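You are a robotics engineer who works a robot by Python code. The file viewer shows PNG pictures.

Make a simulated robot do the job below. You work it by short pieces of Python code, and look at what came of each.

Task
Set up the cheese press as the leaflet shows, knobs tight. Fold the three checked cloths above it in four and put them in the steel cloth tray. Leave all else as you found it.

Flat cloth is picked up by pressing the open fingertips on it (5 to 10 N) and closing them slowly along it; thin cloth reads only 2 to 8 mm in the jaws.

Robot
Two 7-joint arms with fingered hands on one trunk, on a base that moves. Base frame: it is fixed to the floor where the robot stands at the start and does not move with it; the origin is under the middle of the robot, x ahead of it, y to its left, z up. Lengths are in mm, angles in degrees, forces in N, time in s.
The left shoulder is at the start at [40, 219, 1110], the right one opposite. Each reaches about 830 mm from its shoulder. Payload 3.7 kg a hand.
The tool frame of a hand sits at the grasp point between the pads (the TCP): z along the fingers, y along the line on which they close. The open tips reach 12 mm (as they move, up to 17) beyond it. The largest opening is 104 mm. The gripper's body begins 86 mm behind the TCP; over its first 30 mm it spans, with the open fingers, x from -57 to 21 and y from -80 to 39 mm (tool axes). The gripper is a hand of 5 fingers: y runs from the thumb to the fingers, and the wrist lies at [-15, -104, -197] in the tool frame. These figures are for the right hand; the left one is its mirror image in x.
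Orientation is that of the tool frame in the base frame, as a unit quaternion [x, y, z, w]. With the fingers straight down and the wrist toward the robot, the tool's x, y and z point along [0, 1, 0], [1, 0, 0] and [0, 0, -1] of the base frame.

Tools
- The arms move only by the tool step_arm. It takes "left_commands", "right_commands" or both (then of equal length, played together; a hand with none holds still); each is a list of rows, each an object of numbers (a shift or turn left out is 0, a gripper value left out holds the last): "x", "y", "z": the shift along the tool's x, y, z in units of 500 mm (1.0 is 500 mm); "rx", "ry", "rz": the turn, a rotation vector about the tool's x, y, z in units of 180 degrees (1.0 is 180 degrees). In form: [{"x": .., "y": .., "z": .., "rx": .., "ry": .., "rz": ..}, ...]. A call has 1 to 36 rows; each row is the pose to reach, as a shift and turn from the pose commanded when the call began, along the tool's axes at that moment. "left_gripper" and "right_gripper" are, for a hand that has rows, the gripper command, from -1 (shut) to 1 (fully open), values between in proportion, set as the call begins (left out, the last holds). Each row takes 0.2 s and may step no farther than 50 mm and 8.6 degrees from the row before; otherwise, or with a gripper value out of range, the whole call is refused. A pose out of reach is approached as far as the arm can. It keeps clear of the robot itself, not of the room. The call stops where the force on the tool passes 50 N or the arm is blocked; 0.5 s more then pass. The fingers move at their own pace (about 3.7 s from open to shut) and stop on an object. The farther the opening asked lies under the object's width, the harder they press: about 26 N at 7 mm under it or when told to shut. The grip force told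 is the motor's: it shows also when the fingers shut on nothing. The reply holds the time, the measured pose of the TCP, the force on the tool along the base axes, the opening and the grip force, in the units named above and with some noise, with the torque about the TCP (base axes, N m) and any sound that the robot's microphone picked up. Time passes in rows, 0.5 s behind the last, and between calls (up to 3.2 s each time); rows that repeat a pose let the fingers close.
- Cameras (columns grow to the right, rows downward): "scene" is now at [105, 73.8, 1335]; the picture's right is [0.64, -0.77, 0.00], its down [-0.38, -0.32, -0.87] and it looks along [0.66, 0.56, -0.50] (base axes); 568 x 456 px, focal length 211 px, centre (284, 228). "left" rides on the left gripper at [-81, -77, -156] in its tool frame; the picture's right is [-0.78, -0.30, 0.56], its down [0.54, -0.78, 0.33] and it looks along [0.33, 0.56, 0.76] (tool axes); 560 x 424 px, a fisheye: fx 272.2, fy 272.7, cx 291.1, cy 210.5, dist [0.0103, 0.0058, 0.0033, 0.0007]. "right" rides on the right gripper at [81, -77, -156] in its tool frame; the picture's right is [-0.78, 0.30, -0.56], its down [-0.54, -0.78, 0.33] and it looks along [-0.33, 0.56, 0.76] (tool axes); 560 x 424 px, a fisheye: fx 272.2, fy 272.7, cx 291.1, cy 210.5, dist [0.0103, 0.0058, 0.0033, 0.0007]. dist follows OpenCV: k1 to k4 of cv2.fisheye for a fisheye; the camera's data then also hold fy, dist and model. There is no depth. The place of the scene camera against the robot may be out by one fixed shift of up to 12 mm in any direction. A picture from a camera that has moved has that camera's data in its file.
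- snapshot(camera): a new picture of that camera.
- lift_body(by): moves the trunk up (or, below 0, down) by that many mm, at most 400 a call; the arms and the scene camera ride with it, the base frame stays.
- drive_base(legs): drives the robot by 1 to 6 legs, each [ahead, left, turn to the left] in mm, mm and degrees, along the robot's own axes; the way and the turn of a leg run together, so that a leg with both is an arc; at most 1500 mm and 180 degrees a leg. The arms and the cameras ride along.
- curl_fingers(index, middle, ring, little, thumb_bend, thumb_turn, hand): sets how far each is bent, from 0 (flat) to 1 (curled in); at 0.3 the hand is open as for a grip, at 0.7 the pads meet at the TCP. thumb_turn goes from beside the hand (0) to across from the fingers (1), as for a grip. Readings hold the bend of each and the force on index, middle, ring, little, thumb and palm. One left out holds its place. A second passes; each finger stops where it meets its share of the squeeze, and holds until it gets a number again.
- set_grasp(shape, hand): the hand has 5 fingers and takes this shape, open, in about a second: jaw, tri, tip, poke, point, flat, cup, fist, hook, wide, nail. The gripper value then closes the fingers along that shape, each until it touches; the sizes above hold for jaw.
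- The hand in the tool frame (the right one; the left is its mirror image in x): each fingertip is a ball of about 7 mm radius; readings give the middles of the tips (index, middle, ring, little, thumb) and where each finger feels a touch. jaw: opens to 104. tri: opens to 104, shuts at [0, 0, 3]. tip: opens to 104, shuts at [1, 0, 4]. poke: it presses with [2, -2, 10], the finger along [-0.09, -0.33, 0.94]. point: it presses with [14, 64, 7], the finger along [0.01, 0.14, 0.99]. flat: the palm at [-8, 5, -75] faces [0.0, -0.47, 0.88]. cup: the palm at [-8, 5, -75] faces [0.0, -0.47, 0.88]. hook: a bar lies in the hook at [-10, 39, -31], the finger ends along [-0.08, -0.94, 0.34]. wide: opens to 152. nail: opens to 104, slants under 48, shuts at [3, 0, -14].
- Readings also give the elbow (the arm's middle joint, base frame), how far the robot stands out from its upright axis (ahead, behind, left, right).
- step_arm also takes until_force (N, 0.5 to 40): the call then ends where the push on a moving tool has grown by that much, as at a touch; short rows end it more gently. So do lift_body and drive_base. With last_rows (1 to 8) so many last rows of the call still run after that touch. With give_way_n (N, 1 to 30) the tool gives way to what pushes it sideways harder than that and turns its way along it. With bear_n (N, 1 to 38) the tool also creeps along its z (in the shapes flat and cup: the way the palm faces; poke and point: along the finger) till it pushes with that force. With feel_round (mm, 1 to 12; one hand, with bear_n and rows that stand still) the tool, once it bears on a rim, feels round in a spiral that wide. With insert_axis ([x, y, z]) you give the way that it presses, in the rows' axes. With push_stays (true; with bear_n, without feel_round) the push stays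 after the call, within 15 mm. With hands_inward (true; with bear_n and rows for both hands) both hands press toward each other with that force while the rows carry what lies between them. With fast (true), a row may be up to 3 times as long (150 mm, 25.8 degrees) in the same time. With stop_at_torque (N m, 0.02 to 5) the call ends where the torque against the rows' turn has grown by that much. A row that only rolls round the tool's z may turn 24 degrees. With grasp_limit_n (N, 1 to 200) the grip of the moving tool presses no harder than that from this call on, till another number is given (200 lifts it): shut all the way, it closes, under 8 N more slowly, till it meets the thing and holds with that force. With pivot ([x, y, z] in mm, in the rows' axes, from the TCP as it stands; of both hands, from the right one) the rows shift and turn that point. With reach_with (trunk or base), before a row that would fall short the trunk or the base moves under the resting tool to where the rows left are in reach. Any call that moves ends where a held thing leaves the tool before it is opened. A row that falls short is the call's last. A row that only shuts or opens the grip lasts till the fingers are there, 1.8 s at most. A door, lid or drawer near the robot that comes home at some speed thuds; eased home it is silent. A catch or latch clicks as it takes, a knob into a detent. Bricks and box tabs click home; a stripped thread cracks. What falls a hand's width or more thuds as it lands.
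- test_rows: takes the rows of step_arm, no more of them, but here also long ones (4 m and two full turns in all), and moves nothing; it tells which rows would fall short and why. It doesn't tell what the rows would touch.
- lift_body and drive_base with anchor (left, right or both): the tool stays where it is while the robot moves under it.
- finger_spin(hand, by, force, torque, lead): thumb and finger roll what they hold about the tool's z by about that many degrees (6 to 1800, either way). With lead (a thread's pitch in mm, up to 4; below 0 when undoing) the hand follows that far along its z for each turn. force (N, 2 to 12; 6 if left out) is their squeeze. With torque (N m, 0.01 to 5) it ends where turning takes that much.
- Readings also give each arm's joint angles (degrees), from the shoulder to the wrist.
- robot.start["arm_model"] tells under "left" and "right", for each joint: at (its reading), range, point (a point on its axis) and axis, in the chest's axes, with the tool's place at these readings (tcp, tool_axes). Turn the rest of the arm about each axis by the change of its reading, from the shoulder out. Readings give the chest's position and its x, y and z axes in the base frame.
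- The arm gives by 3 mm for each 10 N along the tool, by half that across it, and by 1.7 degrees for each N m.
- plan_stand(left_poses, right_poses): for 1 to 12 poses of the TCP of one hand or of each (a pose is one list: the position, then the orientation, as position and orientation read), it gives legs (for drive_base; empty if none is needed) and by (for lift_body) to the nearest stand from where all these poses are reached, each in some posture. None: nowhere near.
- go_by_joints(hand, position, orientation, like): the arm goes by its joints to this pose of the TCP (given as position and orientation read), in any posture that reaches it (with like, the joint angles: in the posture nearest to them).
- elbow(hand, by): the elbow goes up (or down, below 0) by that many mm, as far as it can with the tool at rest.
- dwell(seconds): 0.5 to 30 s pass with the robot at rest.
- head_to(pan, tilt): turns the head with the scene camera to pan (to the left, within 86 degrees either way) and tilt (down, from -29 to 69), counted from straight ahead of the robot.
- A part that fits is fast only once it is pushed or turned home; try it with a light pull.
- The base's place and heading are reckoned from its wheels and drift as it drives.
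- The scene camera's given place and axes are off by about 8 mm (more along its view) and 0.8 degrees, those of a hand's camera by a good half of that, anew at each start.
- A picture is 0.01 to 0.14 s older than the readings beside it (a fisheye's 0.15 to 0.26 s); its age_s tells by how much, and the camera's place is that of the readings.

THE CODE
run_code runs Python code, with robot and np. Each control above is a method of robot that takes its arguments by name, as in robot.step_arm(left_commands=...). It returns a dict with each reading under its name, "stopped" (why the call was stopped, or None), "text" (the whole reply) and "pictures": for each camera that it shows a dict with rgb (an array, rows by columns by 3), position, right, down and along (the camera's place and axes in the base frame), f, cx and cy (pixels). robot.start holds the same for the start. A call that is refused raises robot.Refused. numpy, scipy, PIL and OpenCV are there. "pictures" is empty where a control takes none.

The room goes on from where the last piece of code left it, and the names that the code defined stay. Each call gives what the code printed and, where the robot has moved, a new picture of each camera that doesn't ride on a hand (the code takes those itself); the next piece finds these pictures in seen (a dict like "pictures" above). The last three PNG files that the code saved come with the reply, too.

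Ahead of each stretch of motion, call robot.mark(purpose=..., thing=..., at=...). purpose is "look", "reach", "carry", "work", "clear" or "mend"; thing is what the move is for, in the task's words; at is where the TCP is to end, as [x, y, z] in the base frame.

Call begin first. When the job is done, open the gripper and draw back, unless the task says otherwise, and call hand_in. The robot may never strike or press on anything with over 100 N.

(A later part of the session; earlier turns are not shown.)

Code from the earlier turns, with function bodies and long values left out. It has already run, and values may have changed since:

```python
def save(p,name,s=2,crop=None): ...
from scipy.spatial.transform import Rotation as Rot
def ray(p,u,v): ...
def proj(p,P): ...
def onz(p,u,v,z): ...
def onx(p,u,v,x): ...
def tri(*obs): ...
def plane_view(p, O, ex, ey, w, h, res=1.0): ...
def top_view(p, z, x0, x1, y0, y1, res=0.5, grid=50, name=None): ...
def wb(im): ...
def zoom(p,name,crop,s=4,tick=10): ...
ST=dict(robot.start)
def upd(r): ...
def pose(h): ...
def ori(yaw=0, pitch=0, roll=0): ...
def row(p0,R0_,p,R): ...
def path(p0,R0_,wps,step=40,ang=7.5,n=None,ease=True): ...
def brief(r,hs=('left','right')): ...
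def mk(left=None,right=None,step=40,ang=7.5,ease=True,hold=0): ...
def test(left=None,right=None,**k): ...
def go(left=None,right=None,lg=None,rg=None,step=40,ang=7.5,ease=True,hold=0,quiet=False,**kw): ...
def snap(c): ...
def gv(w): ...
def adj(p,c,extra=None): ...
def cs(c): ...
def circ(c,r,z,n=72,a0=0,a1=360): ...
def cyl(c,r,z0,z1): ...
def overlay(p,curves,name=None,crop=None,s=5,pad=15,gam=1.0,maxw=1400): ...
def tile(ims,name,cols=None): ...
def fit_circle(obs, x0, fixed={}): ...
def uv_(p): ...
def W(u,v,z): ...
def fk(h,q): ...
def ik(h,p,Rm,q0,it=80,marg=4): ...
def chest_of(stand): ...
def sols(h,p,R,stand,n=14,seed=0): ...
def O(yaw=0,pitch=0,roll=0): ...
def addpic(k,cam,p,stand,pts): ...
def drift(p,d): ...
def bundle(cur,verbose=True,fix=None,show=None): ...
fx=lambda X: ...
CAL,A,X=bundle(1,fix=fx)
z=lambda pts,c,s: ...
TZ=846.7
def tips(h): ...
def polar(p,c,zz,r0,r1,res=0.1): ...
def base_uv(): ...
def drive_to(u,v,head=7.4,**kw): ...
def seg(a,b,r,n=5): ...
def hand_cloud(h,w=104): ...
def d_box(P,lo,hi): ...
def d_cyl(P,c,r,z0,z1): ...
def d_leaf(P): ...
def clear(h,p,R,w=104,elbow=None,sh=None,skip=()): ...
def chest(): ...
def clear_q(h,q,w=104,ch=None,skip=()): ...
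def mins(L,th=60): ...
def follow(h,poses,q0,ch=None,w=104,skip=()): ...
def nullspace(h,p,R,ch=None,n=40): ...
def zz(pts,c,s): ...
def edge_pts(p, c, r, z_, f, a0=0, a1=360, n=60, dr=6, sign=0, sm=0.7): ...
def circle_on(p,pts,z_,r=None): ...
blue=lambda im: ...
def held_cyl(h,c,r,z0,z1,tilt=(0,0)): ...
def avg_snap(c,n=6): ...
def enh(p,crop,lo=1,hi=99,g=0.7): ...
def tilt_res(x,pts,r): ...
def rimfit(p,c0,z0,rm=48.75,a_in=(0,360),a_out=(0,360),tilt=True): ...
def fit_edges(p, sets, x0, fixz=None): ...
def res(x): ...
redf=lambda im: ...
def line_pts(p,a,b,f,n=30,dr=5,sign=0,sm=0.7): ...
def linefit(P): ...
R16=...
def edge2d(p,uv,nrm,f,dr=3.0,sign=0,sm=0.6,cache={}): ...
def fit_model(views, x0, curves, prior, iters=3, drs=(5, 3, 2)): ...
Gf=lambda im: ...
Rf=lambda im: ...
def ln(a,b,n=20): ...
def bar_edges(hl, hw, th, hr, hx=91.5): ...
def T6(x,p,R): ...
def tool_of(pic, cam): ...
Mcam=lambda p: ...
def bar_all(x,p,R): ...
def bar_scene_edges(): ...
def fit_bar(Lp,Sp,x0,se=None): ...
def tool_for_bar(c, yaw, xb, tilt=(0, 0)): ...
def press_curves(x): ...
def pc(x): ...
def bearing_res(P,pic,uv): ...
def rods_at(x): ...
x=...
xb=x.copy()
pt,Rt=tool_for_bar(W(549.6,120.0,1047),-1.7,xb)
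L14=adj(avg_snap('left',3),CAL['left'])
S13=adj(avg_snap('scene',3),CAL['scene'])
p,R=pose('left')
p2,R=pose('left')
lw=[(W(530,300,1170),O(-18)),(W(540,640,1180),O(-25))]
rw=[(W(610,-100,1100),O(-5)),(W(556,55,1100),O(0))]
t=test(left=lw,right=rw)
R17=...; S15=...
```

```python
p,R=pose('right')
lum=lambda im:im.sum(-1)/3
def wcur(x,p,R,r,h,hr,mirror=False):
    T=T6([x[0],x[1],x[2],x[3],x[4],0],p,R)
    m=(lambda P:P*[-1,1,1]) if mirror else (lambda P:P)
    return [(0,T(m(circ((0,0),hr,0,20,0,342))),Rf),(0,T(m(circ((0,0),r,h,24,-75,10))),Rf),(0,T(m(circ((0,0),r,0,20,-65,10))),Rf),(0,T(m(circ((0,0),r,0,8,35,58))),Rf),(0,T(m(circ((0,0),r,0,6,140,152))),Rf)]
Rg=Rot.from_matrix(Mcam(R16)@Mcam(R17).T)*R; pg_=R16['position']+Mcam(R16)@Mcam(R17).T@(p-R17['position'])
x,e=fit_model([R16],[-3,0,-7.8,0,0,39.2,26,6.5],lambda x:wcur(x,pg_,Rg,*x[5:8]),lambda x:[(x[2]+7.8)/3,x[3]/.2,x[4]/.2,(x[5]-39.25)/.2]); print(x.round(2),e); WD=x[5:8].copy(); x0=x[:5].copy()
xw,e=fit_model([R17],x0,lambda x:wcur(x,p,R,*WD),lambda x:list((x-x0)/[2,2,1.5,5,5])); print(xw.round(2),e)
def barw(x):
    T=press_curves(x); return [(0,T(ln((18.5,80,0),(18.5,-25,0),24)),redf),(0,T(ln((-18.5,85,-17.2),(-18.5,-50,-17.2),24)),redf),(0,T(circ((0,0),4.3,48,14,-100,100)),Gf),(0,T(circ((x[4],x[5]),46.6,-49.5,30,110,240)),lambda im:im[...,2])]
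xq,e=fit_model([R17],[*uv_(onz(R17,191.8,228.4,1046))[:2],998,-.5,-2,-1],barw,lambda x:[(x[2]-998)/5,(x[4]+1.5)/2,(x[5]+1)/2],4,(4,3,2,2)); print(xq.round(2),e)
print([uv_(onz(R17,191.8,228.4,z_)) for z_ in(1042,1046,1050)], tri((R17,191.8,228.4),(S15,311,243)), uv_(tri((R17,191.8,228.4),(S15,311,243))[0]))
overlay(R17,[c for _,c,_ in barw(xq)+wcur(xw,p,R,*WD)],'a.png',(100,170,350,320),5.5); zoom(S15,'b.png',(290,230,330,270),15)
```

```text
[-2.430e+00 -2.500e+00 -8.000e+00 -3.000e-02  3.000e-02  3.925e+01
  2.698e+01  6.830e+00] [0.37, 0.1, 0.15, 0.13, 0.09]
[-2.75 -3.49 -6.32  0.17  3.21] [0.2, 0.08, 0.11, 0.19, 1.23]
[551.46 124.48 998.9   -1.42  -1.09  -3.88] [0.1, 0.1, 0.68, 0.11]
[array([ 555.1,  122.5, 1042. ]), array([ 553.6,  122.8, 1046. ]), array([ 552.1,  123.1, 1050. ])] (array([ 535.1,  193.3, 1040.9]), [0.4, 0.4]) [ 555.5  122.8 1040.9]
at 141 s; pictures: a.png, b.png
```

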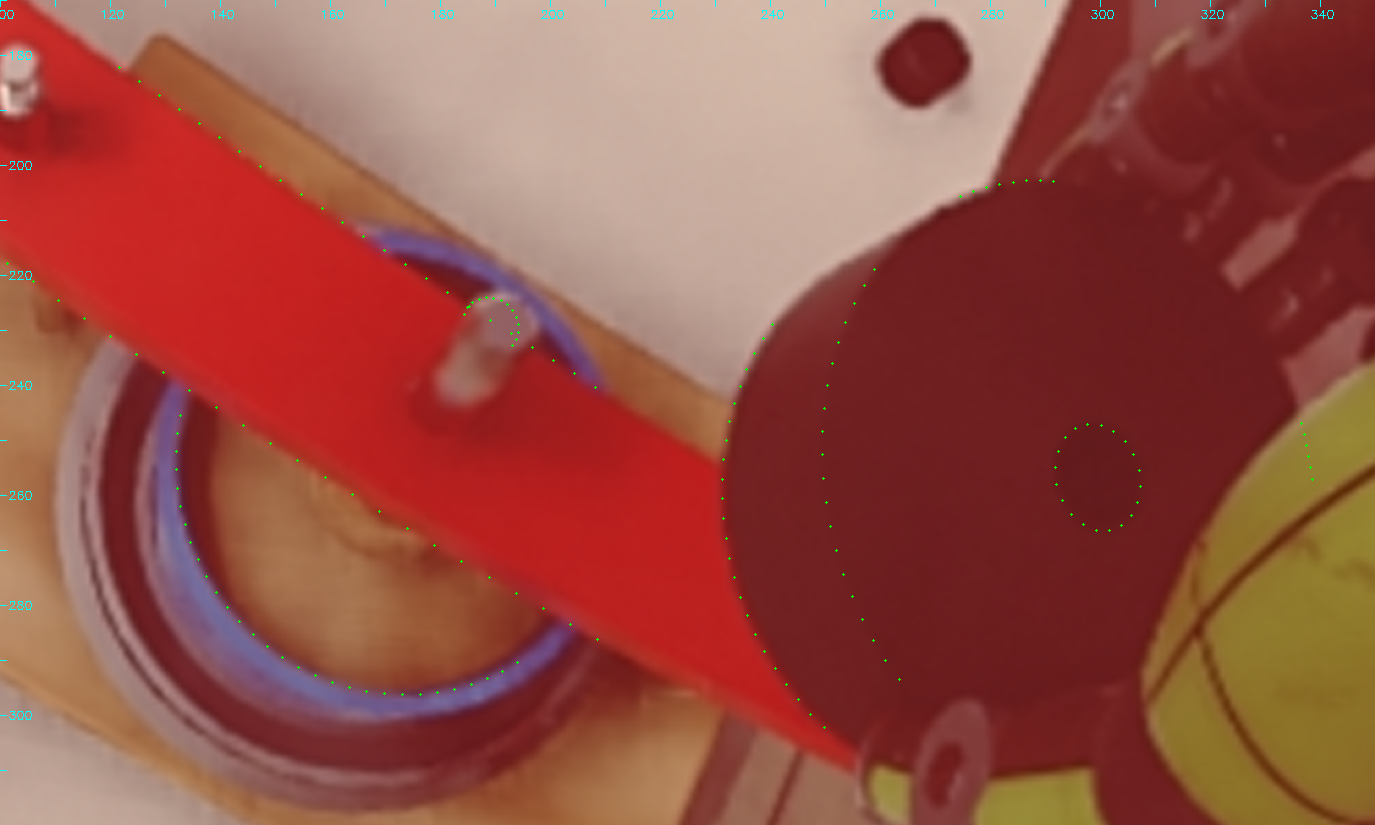

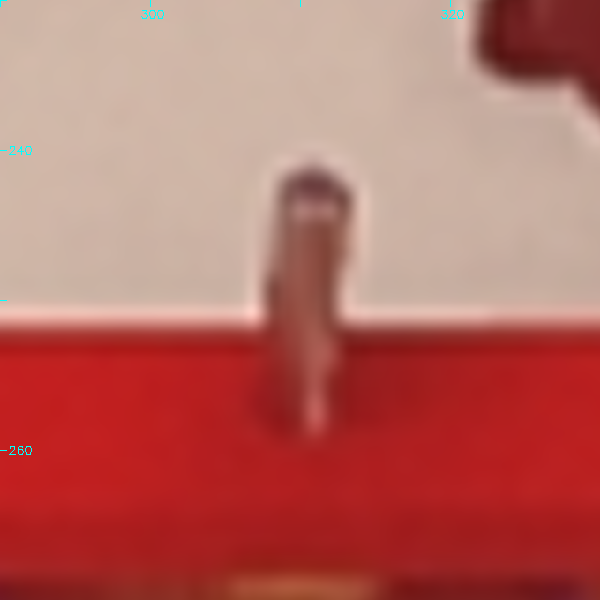

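```python
def tool_for(c,yaw,x,h):  # c: wanted place of the part's bottom centre
    Rb=O(yaw); Ro=Rot.from_rotvec(np.radians([x[3],x[4],0])); Rt=Rb*Ro.inv(); return c-Rt.apply(np.array(x[:3])+Ro.apply([0,0,h])),Rt
pt,Rt=tool_for(W(552.8,122.9,1055),0,xw,WD[1])
go(right=[(pt+[0,0,20],Rt),(pt,Rt)],step=22)
p,R=pose('right'); print('bottom at',uv_(T6([*xw,0],p,R)(np.array([0,0,WD[1]]))))
r=go(right=[(pt+[0,0,-62],Rt)],step=4,until_force=4,ease=False)
p,R=pose('right'); print('bottom at',uv_(T6([*xw,0],p,R)(np.array([0,0,WD[1]]))))
zoom(snap('right'),'a.png',(180,160,380,340),5)
```

```text
t 142.5 stopped: None
right p [534.8, 195.4, 1074.7] y [0.99 0.13 0.01] z [ 0.02 -0.06 -1.  ] F [-0.2, 0.0, -9.9] T [0.05, 0.01, 0.0] w 68.3 gf 23.7 ff [13.6, 7.4, 2.5, 0.0, 21.8, 0.0] q [102.9, 30.1, -88.6, 119.4, -114.0, 92.7, -94.0] el [439.0, -116.9, 1262.1]
  >> right joints allow a turn about the tool's z of: [300.0, -60.0]
bottom at [ 552.1  122.5 1054.2]
t 146.4 stopped: stopped in row 16 (right hand): the force on the tool changed by as much as was asked; the commanded pose now lies on the row's line, as far along as the tool got
right p [536.3, 195.8, 1017.4] y [0.99 0.13 0.  ] z [ 0.01 -0.06 -1.  ] F [-0.4, 0.1, -7.3] T [0.03, 0.07, 0.0] w 68.3 gf 23.2 ff [13.4, 7.6, 2.9, 0.0, 22.3, 0.0] q [97.0, 30.1, -93.7, 120.7, -122.3, 89.5, -90.7] el [444.0, -116.9, 1231.1]
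  >> right joints allow a turn about the tool's z of: [300.0, -60.0]
  >> stopped in row 16 (right hand): the force on the tool changed by as much as was asked; the commanded pose now lies on the row's line, as far along as the tool got
bottom at [553.6 122.7 996.9]
at 146 s; pictures: scene, a.png
```

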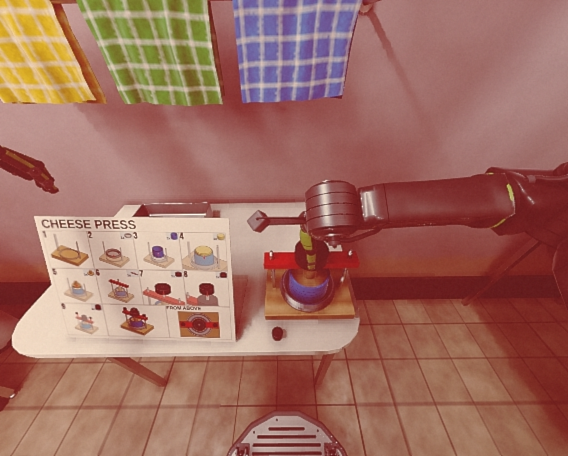

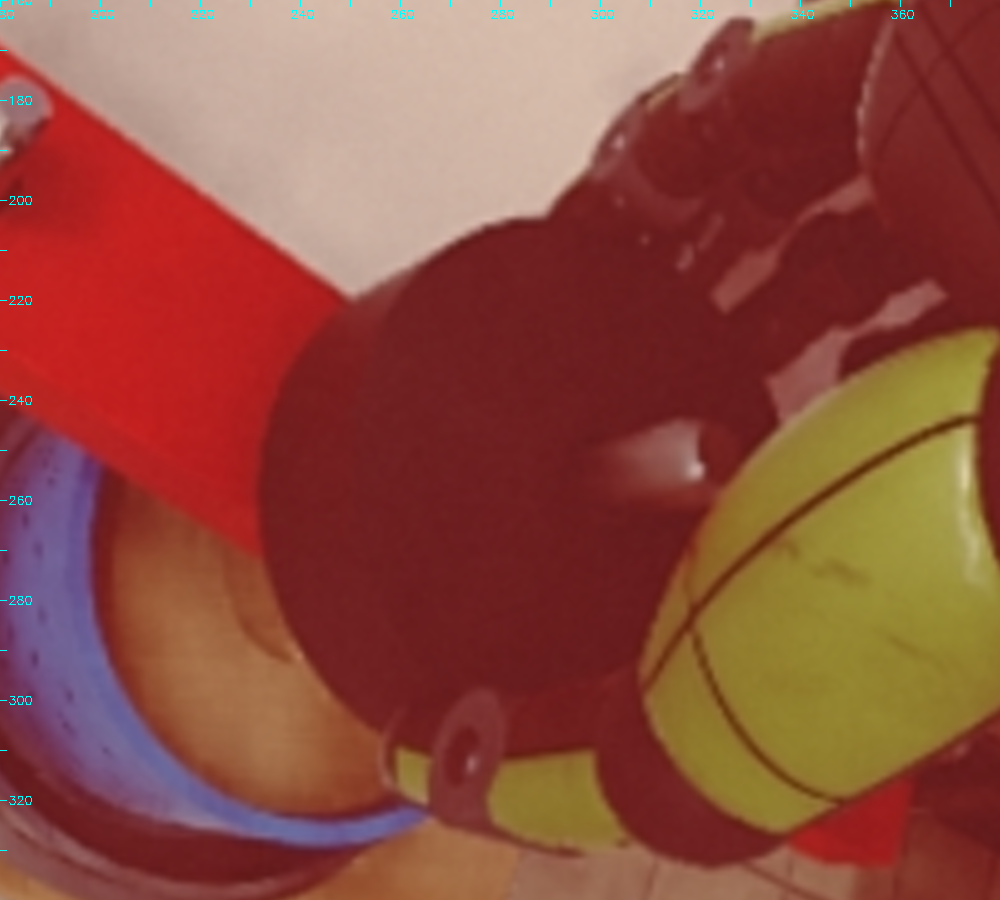

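```python
p,R=pose('right')
go(right=[(p+[0,0,-2],R)],quiet=True); print(ST['right_contact_force'])
robot.mark(purpose="clear",thing="large weight",at=[round(p[0]),round(p[1]),1085])
go(right=[(p+[0,0,-1.5],R)],rg=96/76-1,hold=4,quiet=True)
b0=base_uv()[0]; st=(112,292,7.4,1200); d=W(st[0]-b0[0],st[1]-b0[1],0); OK_=O(-15)
rw=[(p+[0,0,62],R),(W(640,50,1085),O(-5)),(W(770,30,960)-d,OK_)]
a=follow('right',path(p,R,rw),ST['right_joint angles'],w=96,skip=()); print(a)
print(follow('right',path(W(770,30,960),OK_,[(W(787,32,860),OK_)]),a['q'],chest_of(st),w=50))
pl,Rl=pose('left'); OW2=O(0)
print(follow('left',path(pl+d,Rl,[(W(600,830,1120),O(-12)),(W(660,815,960),OW2),(W(670,812,864),OW2)]),ST['left_joint angles'],chest_of(st),w=80))
t=test(right=rw)
if 'every row' in t['text']:
    robot.mark(purpose="reach",thing="small weight and knob",at=W(670,812,864).round().tolist())
    go(right=rw)
    r=upd(robot.set_grasp(shape='tip',hand='right')); print(r['right_fingertips'],r['right_grip_width'])
    drive_to(*st[:2])
    lw=[(W(590,830,1130),O(-12)),(W(662,815,950),OW2)]; rw=[(W(783,33,915),OK_)]
    t=test(left=lw,right=rw)
    if 'every row' in t['text']:
        go(left=lw,right=rw,rg=gv(48))
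        L16=adj(avg_snap('left',4),CAL['left']); R18=adj(avg_snap('right',4),CAL['right'])
        overlay(L16,cyl(W(672,815,0),28,TZ,873)+[t[None] for t in tips('left')],'a.png',(240,170,420,360),5)
        overlay(R18,cyl(W(789,35,0),13,TZ,863)+[t[None] for t in tips('right')],'b.png',(220,170,380,340),6); print(ST['right_fingertips'])
```

```text
[-0.2, 0.1, -3.6]
{'q': array([  88.,   37.,  -93.,   73., -122.,   63., -121.]), 'err': np.float64(0.0), 'margin': 22, 'clear': {'rodR': 58}}
{'q': array([  78.,   31.,  -96.,   59., -126.,   51., -120.]), 'err': np.float64(0.002), 'margin': 38, 'clear': {'rodR': 31, 'table': 0}}
{'q': array([ 65.,  66., -79.,  63.,  90., -37.,  -5.]), 'err': np.float64(0.0), 'margin': 29, 'clear': {'leaflet': -9, 'leafback': -4, 'table': 4, 'tray': 28}}
11 rows: every row is in reach
right fingertips at the last pose, as now bent (base frame): [[816.0, 29.0, 954.0], [820.0, 11.0, 955.0], [818.0, -5.0, 959.0], [814.0, -20.0, 976.0], [710.0, 38.0, 957.0]]
t 151.4 stopped: None
right p [765.8, 30.3, 958.8] y [ 0.99 -0.14 -0.01] z [-0.01 -0.   -1.  ] F [0.0, 0.4, 0.5] T [-0.07, 0.03, -0.02] w 95.4 gf 0.1 ff [0.1, 0.0, 0.0, 0.0, 0.0, 0.1] q [87.0, 37.4, -92.4, 73.0, -122.0, 63.4, -121.1] el [430.1, -153.0, 1183.1]
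  >> right joints allow a turn about the tool's z of: [70.0, -30.0]
[[0.4, 55.4, 4.1], [-8.9, -3.9, -45.7], [-24.7, -7.4, -50.5], [-36.1, -8.6, -57.3], [-0.1, -59.3, 1.7]] 93.4
drive [ 4.9 97.7  0.8] None (array([115.1, 288.9]), 7.5)
9 rows: every row is in reach
left fingertips at the last pose, as now bent (base frame): [[602.0, 892.0, 946.0], [599.0, 909.0, 946.0], [598.0, 926.0, 951.0], [592.0, 940.0, 965.0], [503.0, 886.0, 947.0]]
right fingertips at the last pose, as now bent (base frame): [[827.0, 125.0, 912.0], [768.0, 124.0, 962.0], [762.0, 109.0, 970.0], [759.0, 98.0, 976.0], [714.0, 140.0, 914.0]]
t 156.5 stopped: None
left p [552.1, 891.7, 950.4] y [ 0.99  0.13 -0.  ] z [-0.  0. -1.] F [0.0, -0.2, -0.1] T [0.02, -0.02, 0.02] w 85.2 gf 0.1 ff [0.0, 0.1, 0.0, 0.1, 0.1, 0.1] q [73.1, 72.9, -76.2, 73.3, 85.9, -49.3, -0.3] el [156.8, 834.0, 1170.0]
right p [772.3, 132.7, 914.7] y [ 0.99 -0.13  0.  ] z [-0. -0. -1.] F [0.0, 0.2, 0.4] T [-0.04, 0.02, -0.01] w 46.6 gf 0.0 ff [0.0, 0.0, 0.0, 0.0, 0.0, 0.0] q [82.7, 35.4, -93.5, 68.0, -124.6, 58.0, -120.3] el [431.0, -41.8, 1162.1]
  >> left joints allow a turn about the tool's z of: [50.0, -130.0]
  >> right joints allow a turn about the tool's z of: [70.0, -30.0]
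[[-0.1, 29.9, 3.9], [-9.8, -4.2, -46.5], [-24.9, -7.0, -55.0], [-36.9, -7.4, -61.1], [0.2, -30.2, 3.2]]
at 156 s; pictures: scene, a.png, b.png
```

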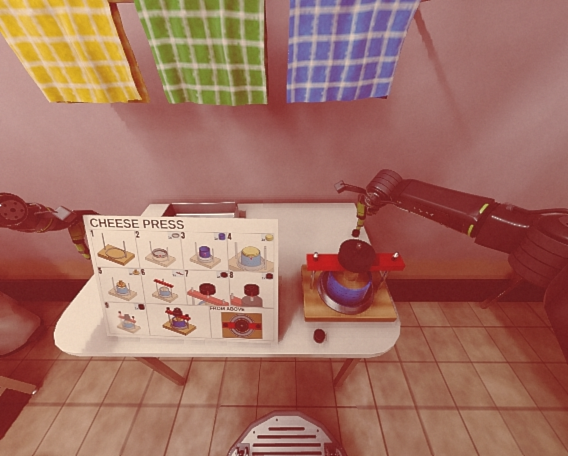

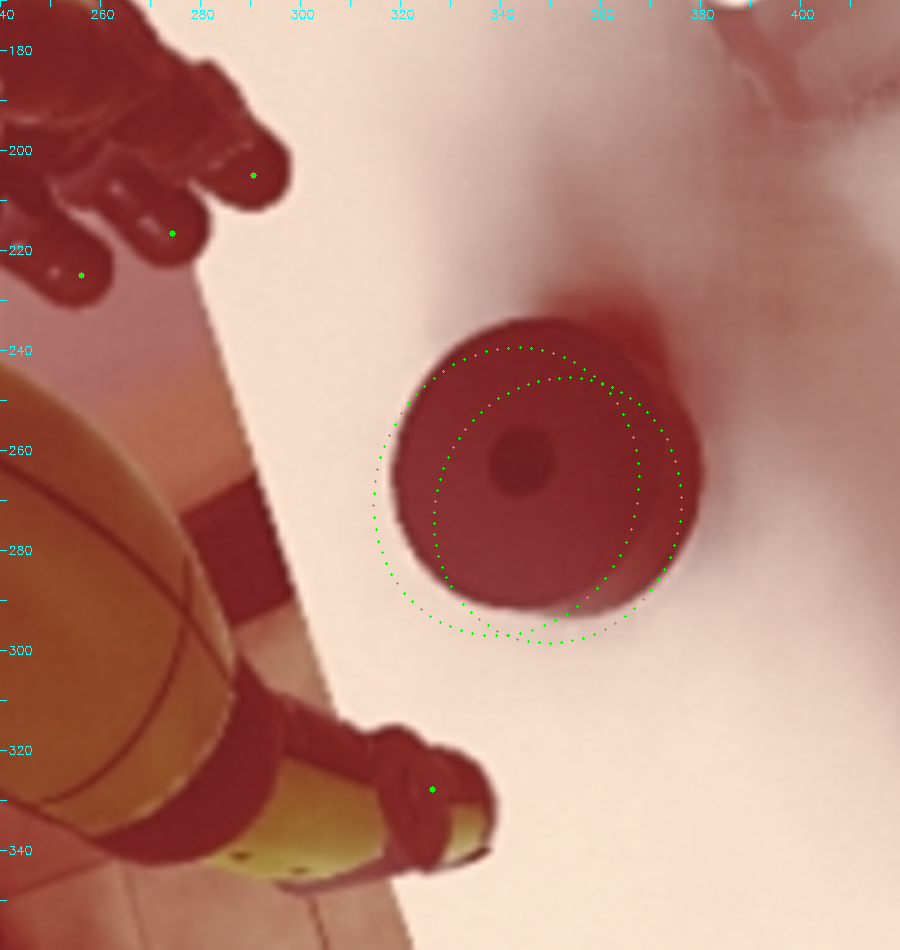

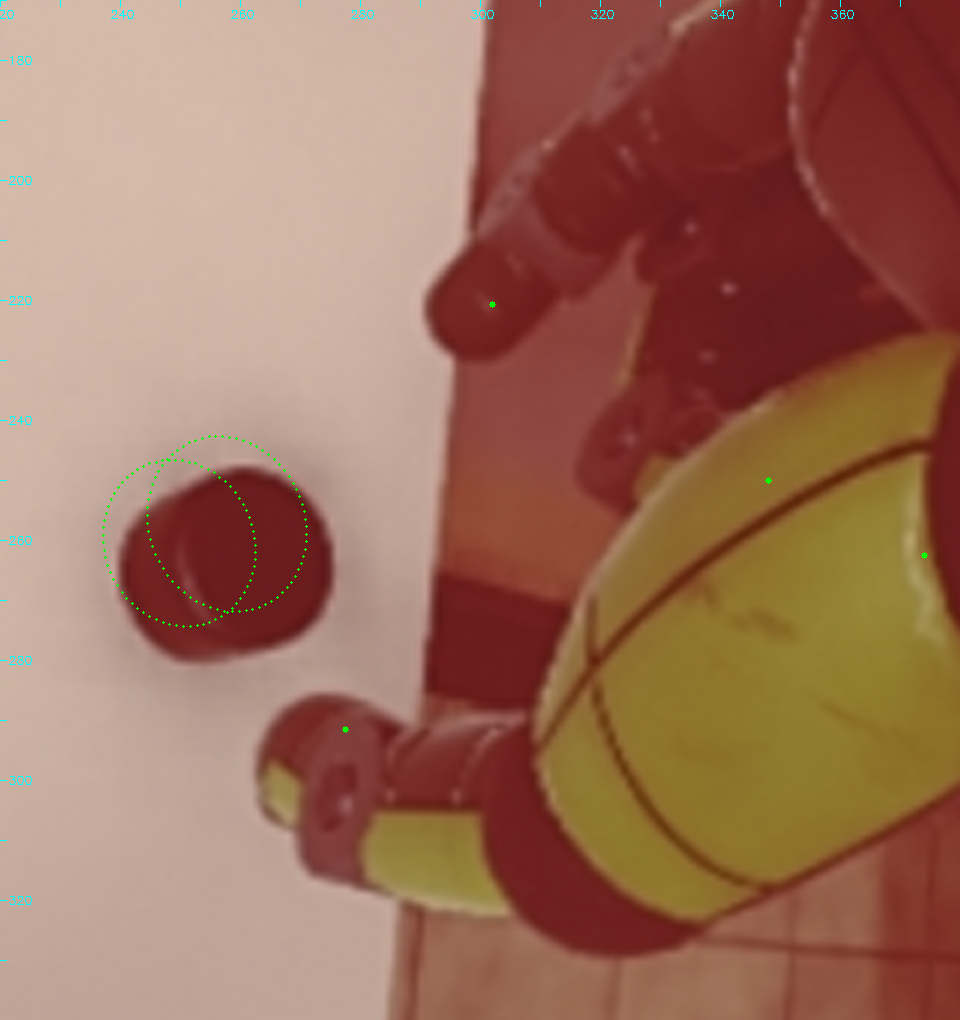

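```python
S16=adj(avg_snap('scene',3),CAL['scene'])
pts=[X[k][None] for k in('leafTL','leafTR','leafBR','leafBL','FLt','FRt','tabBR','tabBL','knob1')]
overlay(S16,pts,'a.png',(0,180,410,360),3.4)
zoom(S16,'b.png',(20,185,130,260),10)
zoom(L16,'c.png',(0,0,560,424),2.2)
print(uv_(L16['position']),clear_q('left',ST['left_joint angles'],84))
```

```text
[ 586.5  734.4 1108.7] {'leaflet': -15.348070829216482, 'leafback': 74.30095293857835, 'rodL': 461.7213222946514, 'rodR': 580.7999826942931, 'wall': 257.0174316810874, 'table': 92.28446492884348, 'base': 470.40750495310897, 'cloths': 202.9998777377702, 'tray': 58.52816347440482}
at 156 s; pictures: a.png, b.png, c.png
```

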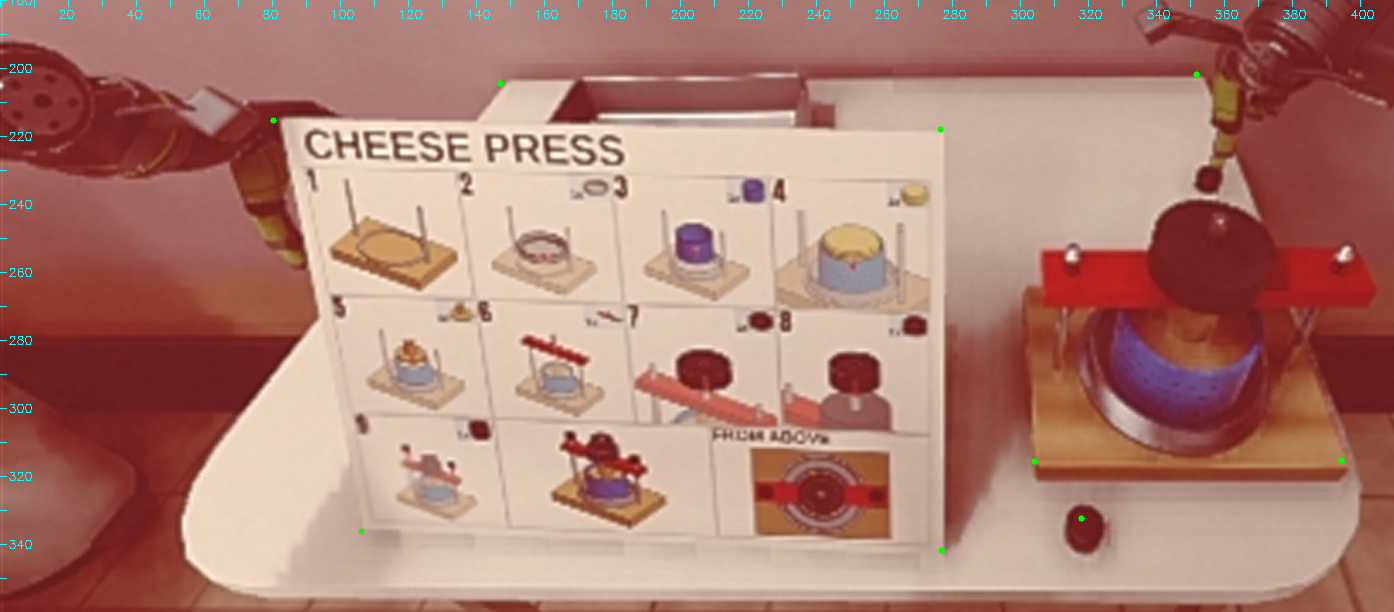

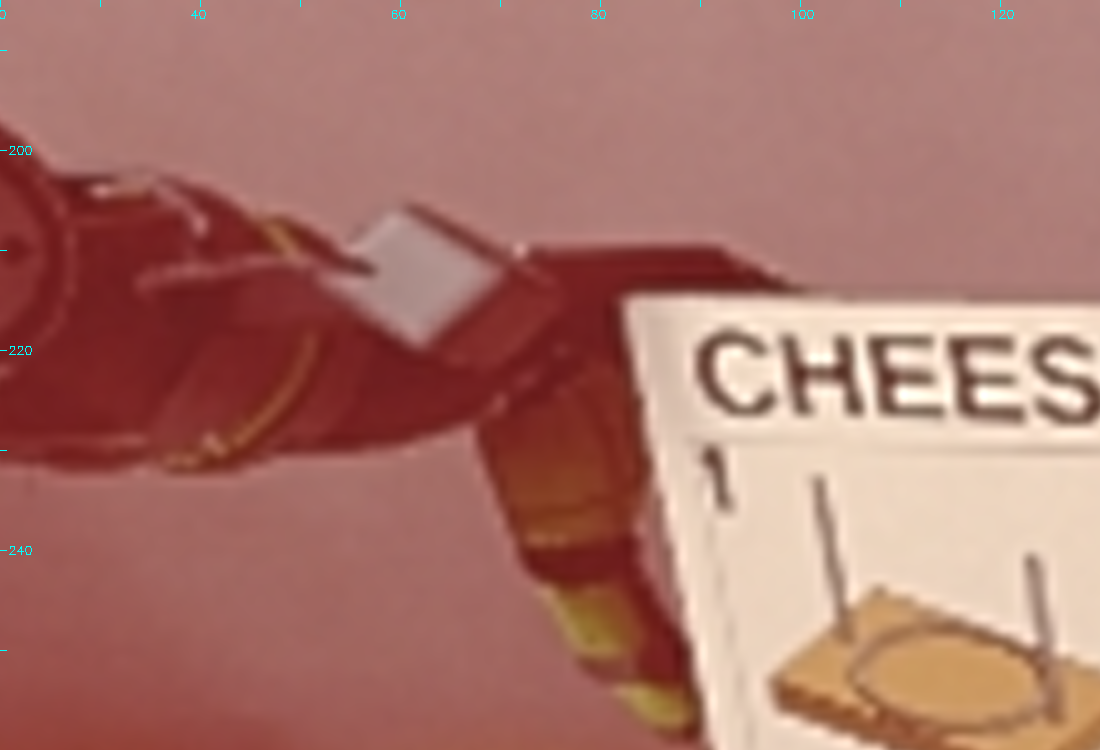

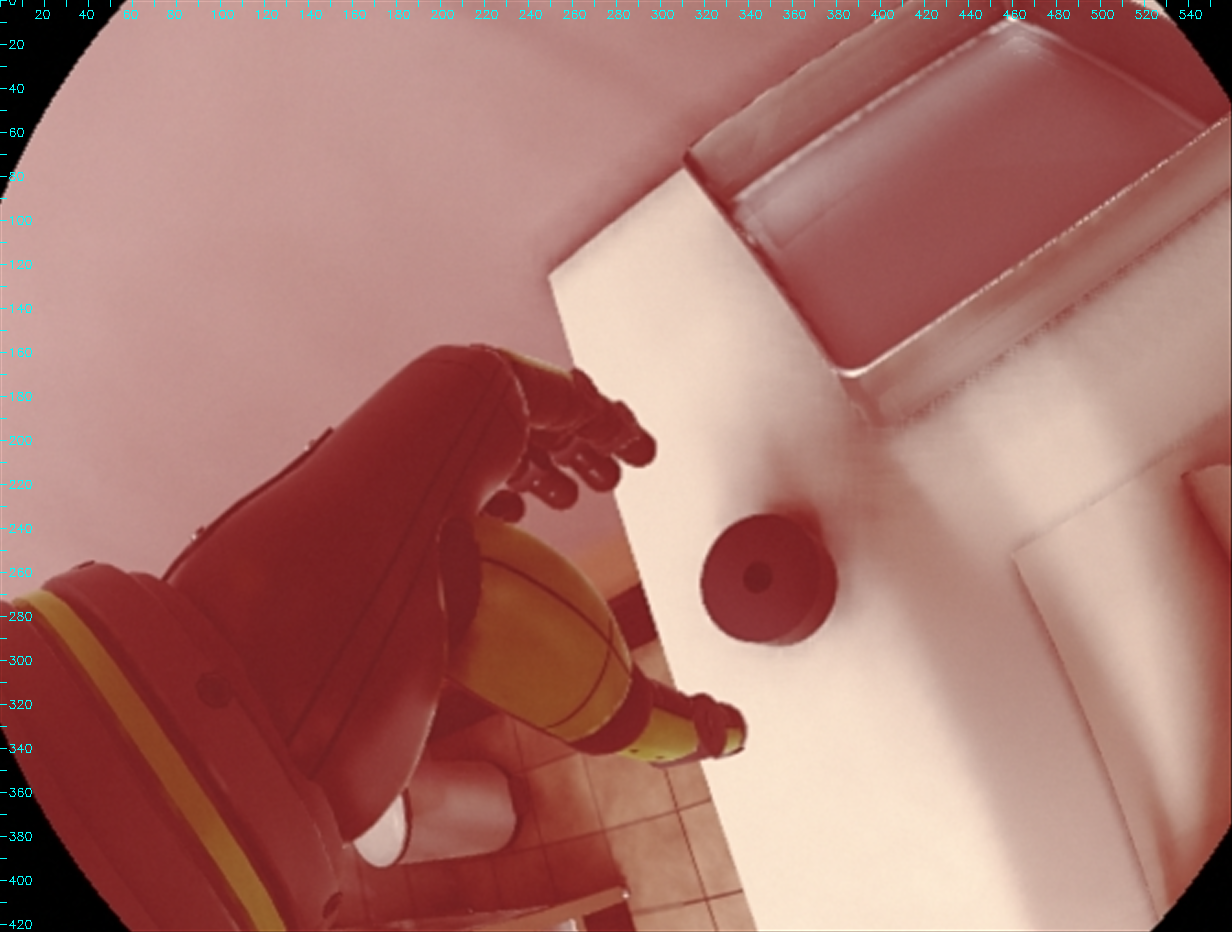

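```python
w2=onz(L16,344.2,262.2,873); k2=onz(R18,262.6,262.9,863.5); print(uv_(w2),uv_(k2))
OW2=O(-25); w2[2]=0;k2[2]=0
pl=w2-OW2.apply([3,-1,0])+[0,0,865]; pr=k2-OK_.apply([1.3,-3,0])+[0,0,861]
lw=[(pl+W(-6,8,62),O(-20)),(pl+[0,0,22],OW2)]
a=follow('left',path(*pose('left'),lw+[(pl,OW2)],step=10,ang=2)[2:],ST['left_joint angles'],w=84); print(a)
t=test(left=lw+[(pl,OW2)],right=[(pr,OK_)])
if 'every row' in t['text'] and a['clear'].get('leaflet',99)>-8:
    go(left=lw,right=[(pr+[0,0,22],OK_)],quiet=True,ang=6)
    r=go(left=[(pl,OW2)],right=[(pr,OK_)],step=10,until_force=4)
    R19=adj(avg_snap('right',4),CAL['right']); L17=adj(avg_snap('left',2),CAL['left'])
    overlay(R19,cyl(k2,13,TZ,863.5)+[t[None] for t in tips('right')[[0,4]]],'b.png',(240,190,360,320),8)
    overlay(L17,cyl(w2,28,TZ,873),'a.png',(230,180,390,350),5)
```

```text
[674.9 808.9 873. ] [784.8  30.2 863.5]
{'q': array([ 63.,  61., -70.,  48., 112., -51., -52.]), 'err': np.float64(0.002), 'margin': 46, 'clear': {'leaflet': -5, 'leafback': 23, 'table': 5, 'tray': 0}}
6 rows: every row is in reach
left fingertips at the last pose, as now bent (base frame): [[610.0, 866.0, 861.0], [616.0, 882.0, 861.0], [622.0, 898.0, 865.0], [622.0, 913.0, 879.0], [518.0, 901.0, 862.0]]
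right fingertips at the last pose, as now bent (base frame): [[807.0, 125.0, 857.0], [772.0, 121.0, 908.0], [767.0, 105.0, 916.0], [765.0, 94.0, 922.0], [747.0, 134.0, 858.0]]
t 159.4 stopped: None
left p [565.3, 886.5, 865.2] y [ 0.95 -0.3  -0.  ] z [-0.  0. -1.] F [0.1, -0.4, 0.1] T [0.07, 0.02, 0.02] w 85.2 gf 0.0 ff [0.1, 0.1, 0.0, 0.0, 0.0, 0.0] q [61.8, 60.9, -68.1, 49.4, 110.1, -51.8, -50.8] el [206.0, 810.0, 1124.0]
right p [777.4, 129.3, 861.2] y [ 0.99 -0.13 -0.  ] z [-0.    0.01 -1.  ] F [-0.1, 0.0, 0.6] T [-0.02, 0.02, 0.0] w 46.8 gf 0.1 ff [0.1, 0.0, 0.1, 0.1, 0.0, 0.0] q [77.6, 32.9, -94.4, 61.8, -126.4, 51.7, -120.1] el [432.0, -30.1, 1137.2]
  >> left joints allow a turn about the tool's z of: [20.0, -140.0]
  >> right joints allow a turn about the tool's z of: [60.0, -30.0]
at 159 s; pictures: scene, b.png, a.png
```

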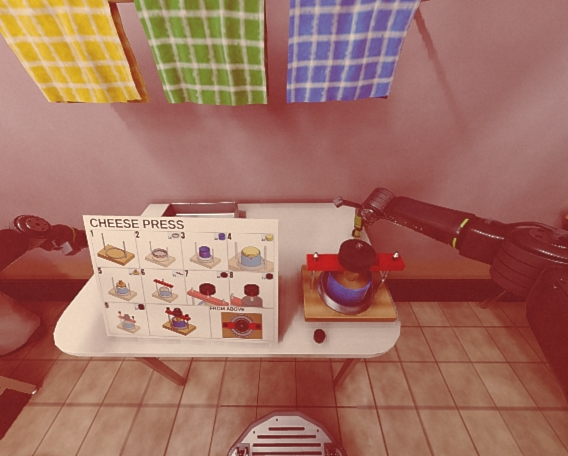

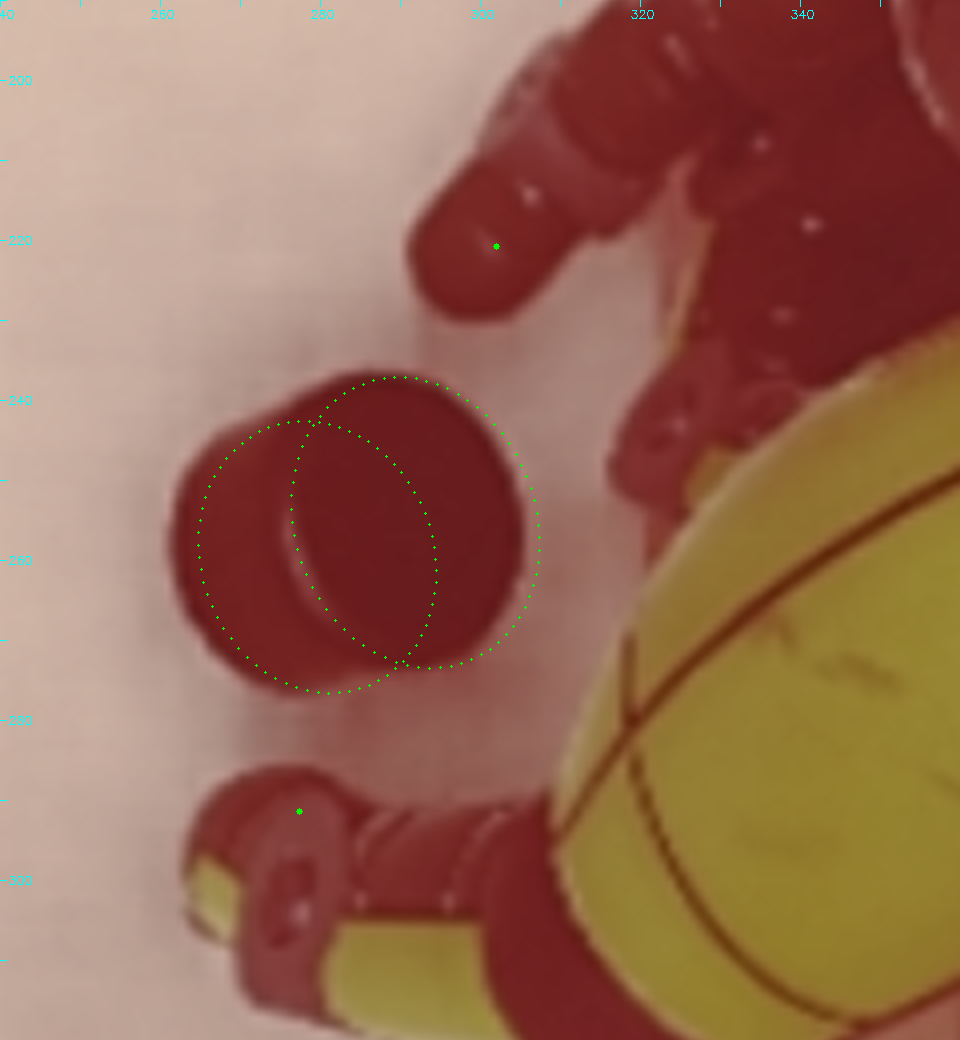

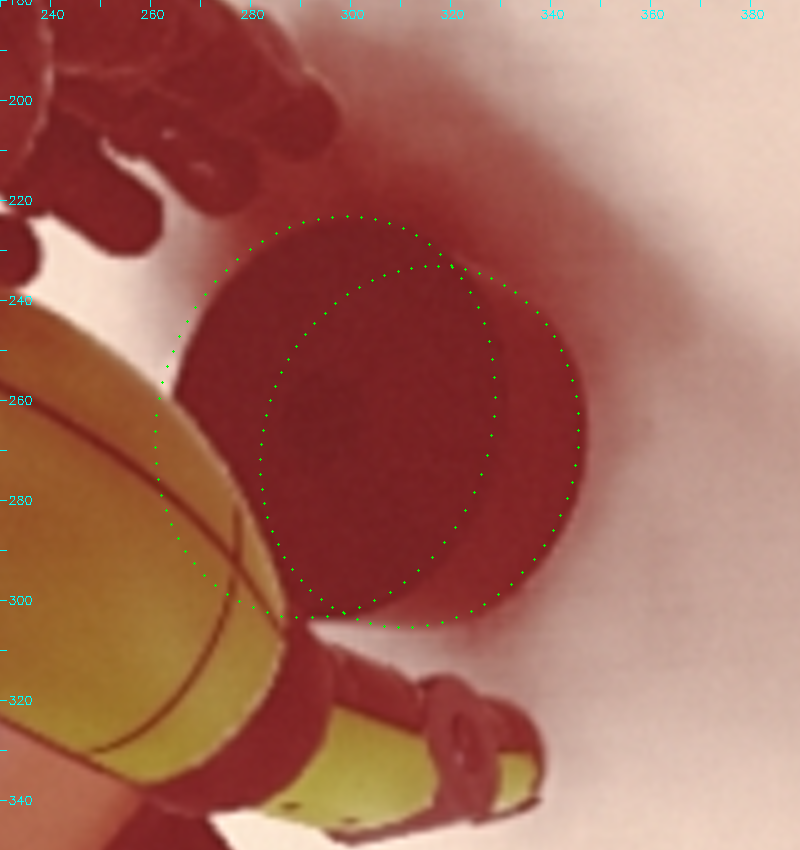

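```python
r=go(right=[(pr+[0,0,-10],OK_)],step=2,until_force=2,ease=False)
zt=ST['right_position'][2]
R20=adj(avg_snap('right',4),CAL['right']); overlay(R20,[t[None] for t in tips('right')[[0,4]]],'b.png',(240,190,360,320),8); print(ST['right_fingertips'],ST.get('right_touch'))
```

```text
t 161.1 stopped: None
right p [777.0, 130.2, 852.0] y [ 0.99 -0.14  0.01] z [ 0.01  0.01 -1.  ] F [0.1, 0.2, 2.3] T [-0.01, -0.06, 0.01] w 47.0 gf 0.1 ff [1.9, 0.1, 0.1, 0.1, 0.0, 0.1] q [76.6, 32.6, -94.7, 61.5, -128.0, 50.7, -118.3] el [431.9, -28.0, 1132.0]
  >> right joints allow a turn about the tool's z of: [60.0, -30.0]
[[0.6, 31.8, 4.0], [-9.8, -4.2, -46.5], [-24.9, -7.0, -55.0], [-36.9, -7.4, -61.1], [0.2, -30.2, 3.2]] [[3.4, 32.4, 12.4], None, None, None, None]
at 161 s; pictures: scene, b.png
```

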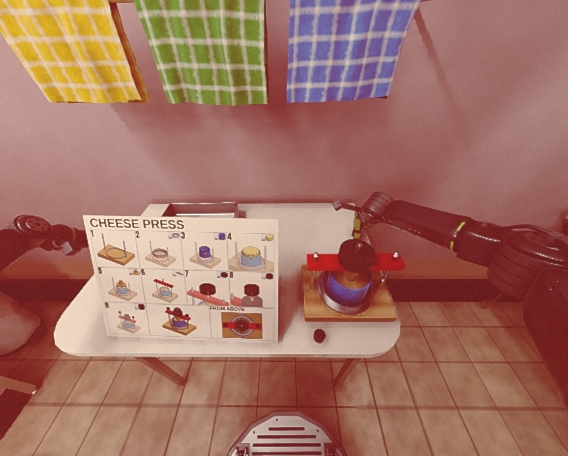

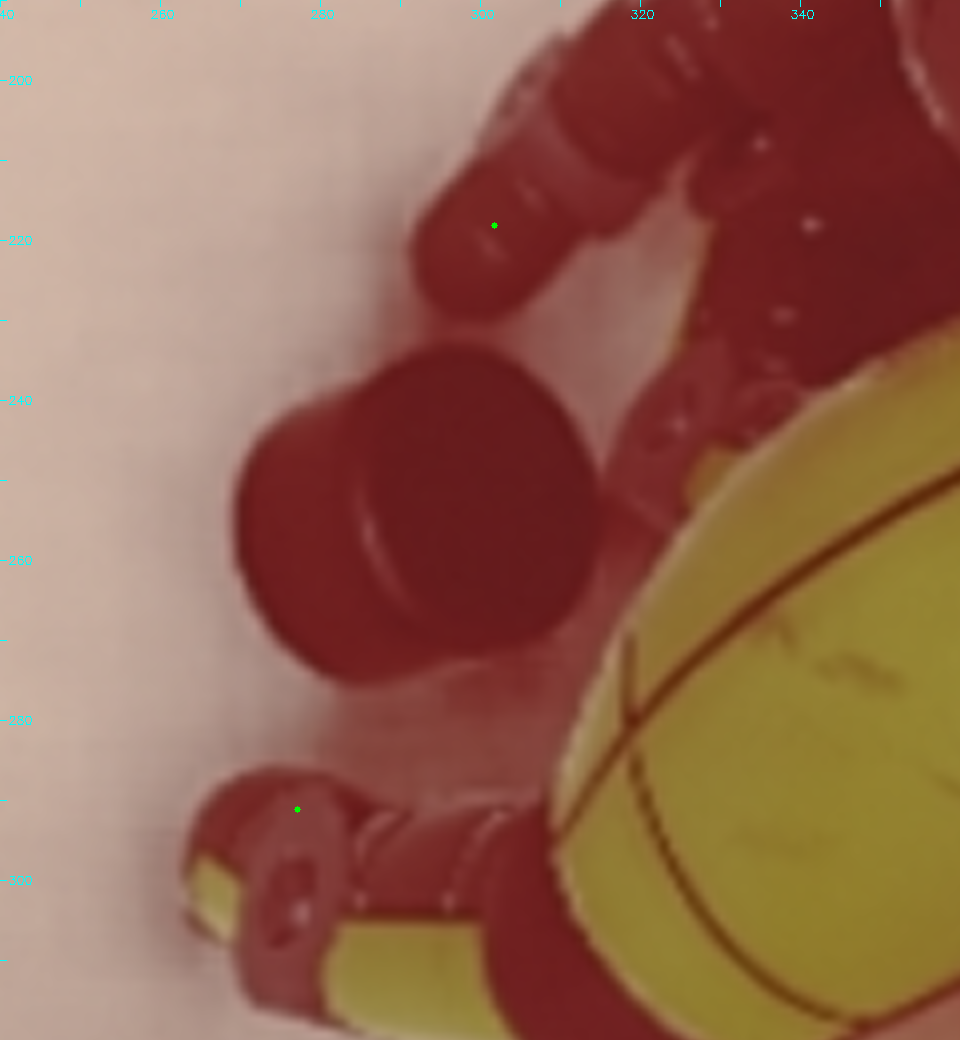

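```python
p,R=pose('right'); pr2=p+OK_.apply([-2,2.0,0])+[0,0,3.0]
pl2=pose('left')[0]+[0,0,-2]
go(right=[(pr2,OK_)],left=[(pl2,OW2)],quiet=True)
go(right=[(pr2,OK_)],rg=gv(14),hold=6,grasp_limit_n=8)
go(left=[(pl2,OW2)],lg=gv(42),hold=7,grasp_limit_n=22)
for h in('left','right'): print(ST[h+'_fingertips'],ST.get(h+'_touch'))
R21r=avg_snap('right',5); R21=adj(R21r,CAL['right']); L18=adj(avg_snap('left',5),CAL['left']); pose21=pose('right'); pose18=pose('left')
zoom(enh(R21,(262,215,315,295),g=1),'b.png',(240,190,360,320),8); zoom(enh(L18,(270,230,340,295),g=1),'a.png',(240,190,370,330),7)
```

```text
t 163.6 stopped: None
right p [778.8, 128.4, 854.8] y [ 0.99 -0.13 -0.  ] z [-0.   -0.01 -1.  ] F [-0.1, 0.2, 0.5] T [-0.03, 0.03, -0.01] w 24.2 gf 8.2 ff [6.8, 0.0, 0.0, 0.0, 6.2, 0.1] q [77.0, 32.2, -94.8, 60.6, -126.9, 51.1, -120.1] el [433.1, -26.1, 1133.9]
  >> right joints allow a turn about the tool's z of: [60.0, -30.0]
t 165.7 stopped: None
left p [565.5, 886.3, 863.2] y [ 0.95 -0.3  -0.  ] z [ 0.  0. -1.] F [0.7, -0.8, 0.0] T [0.08, -0.06, 0.04] w 45.4 gf 13.0 ff [5.5, 7.6, 1.6, 0.0, 13.9, 0.1] q [61.6, 60.8, -68.0, 49.3, 110.1, -51.6, -51.0] el [206.1, 810.0, 1123.0]
  >> left joints allow a turn about the tool's z of: [20.0, -140.0]
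[[-6.1, 30.9, 3.7], [11.2, 33.2, 4.3], [26.8, 27.4, -0.5], [43.0, 26.8, -12.2], [-0.5, -31.7, 2.8]] [[-4.6, 27.0, 4.2], [10.5, 27.5, 3.9], [23.4, 21.4, 0.3], None, [0.2, -26.6, 1.5]]
[[0.5, 17.7, 2.7], [-8.9, -2.7, -58.1], [-24.9, -3.5, -64.9], [-36.9, -6.4, -69.4], [-0.4, -19.1, 2.8]] [[0.1, 13.4, 1.2], None, None, None, [-1.2, -14.1, 1.3]]
at 166 s; pictures: scene, b.png, a.png
```

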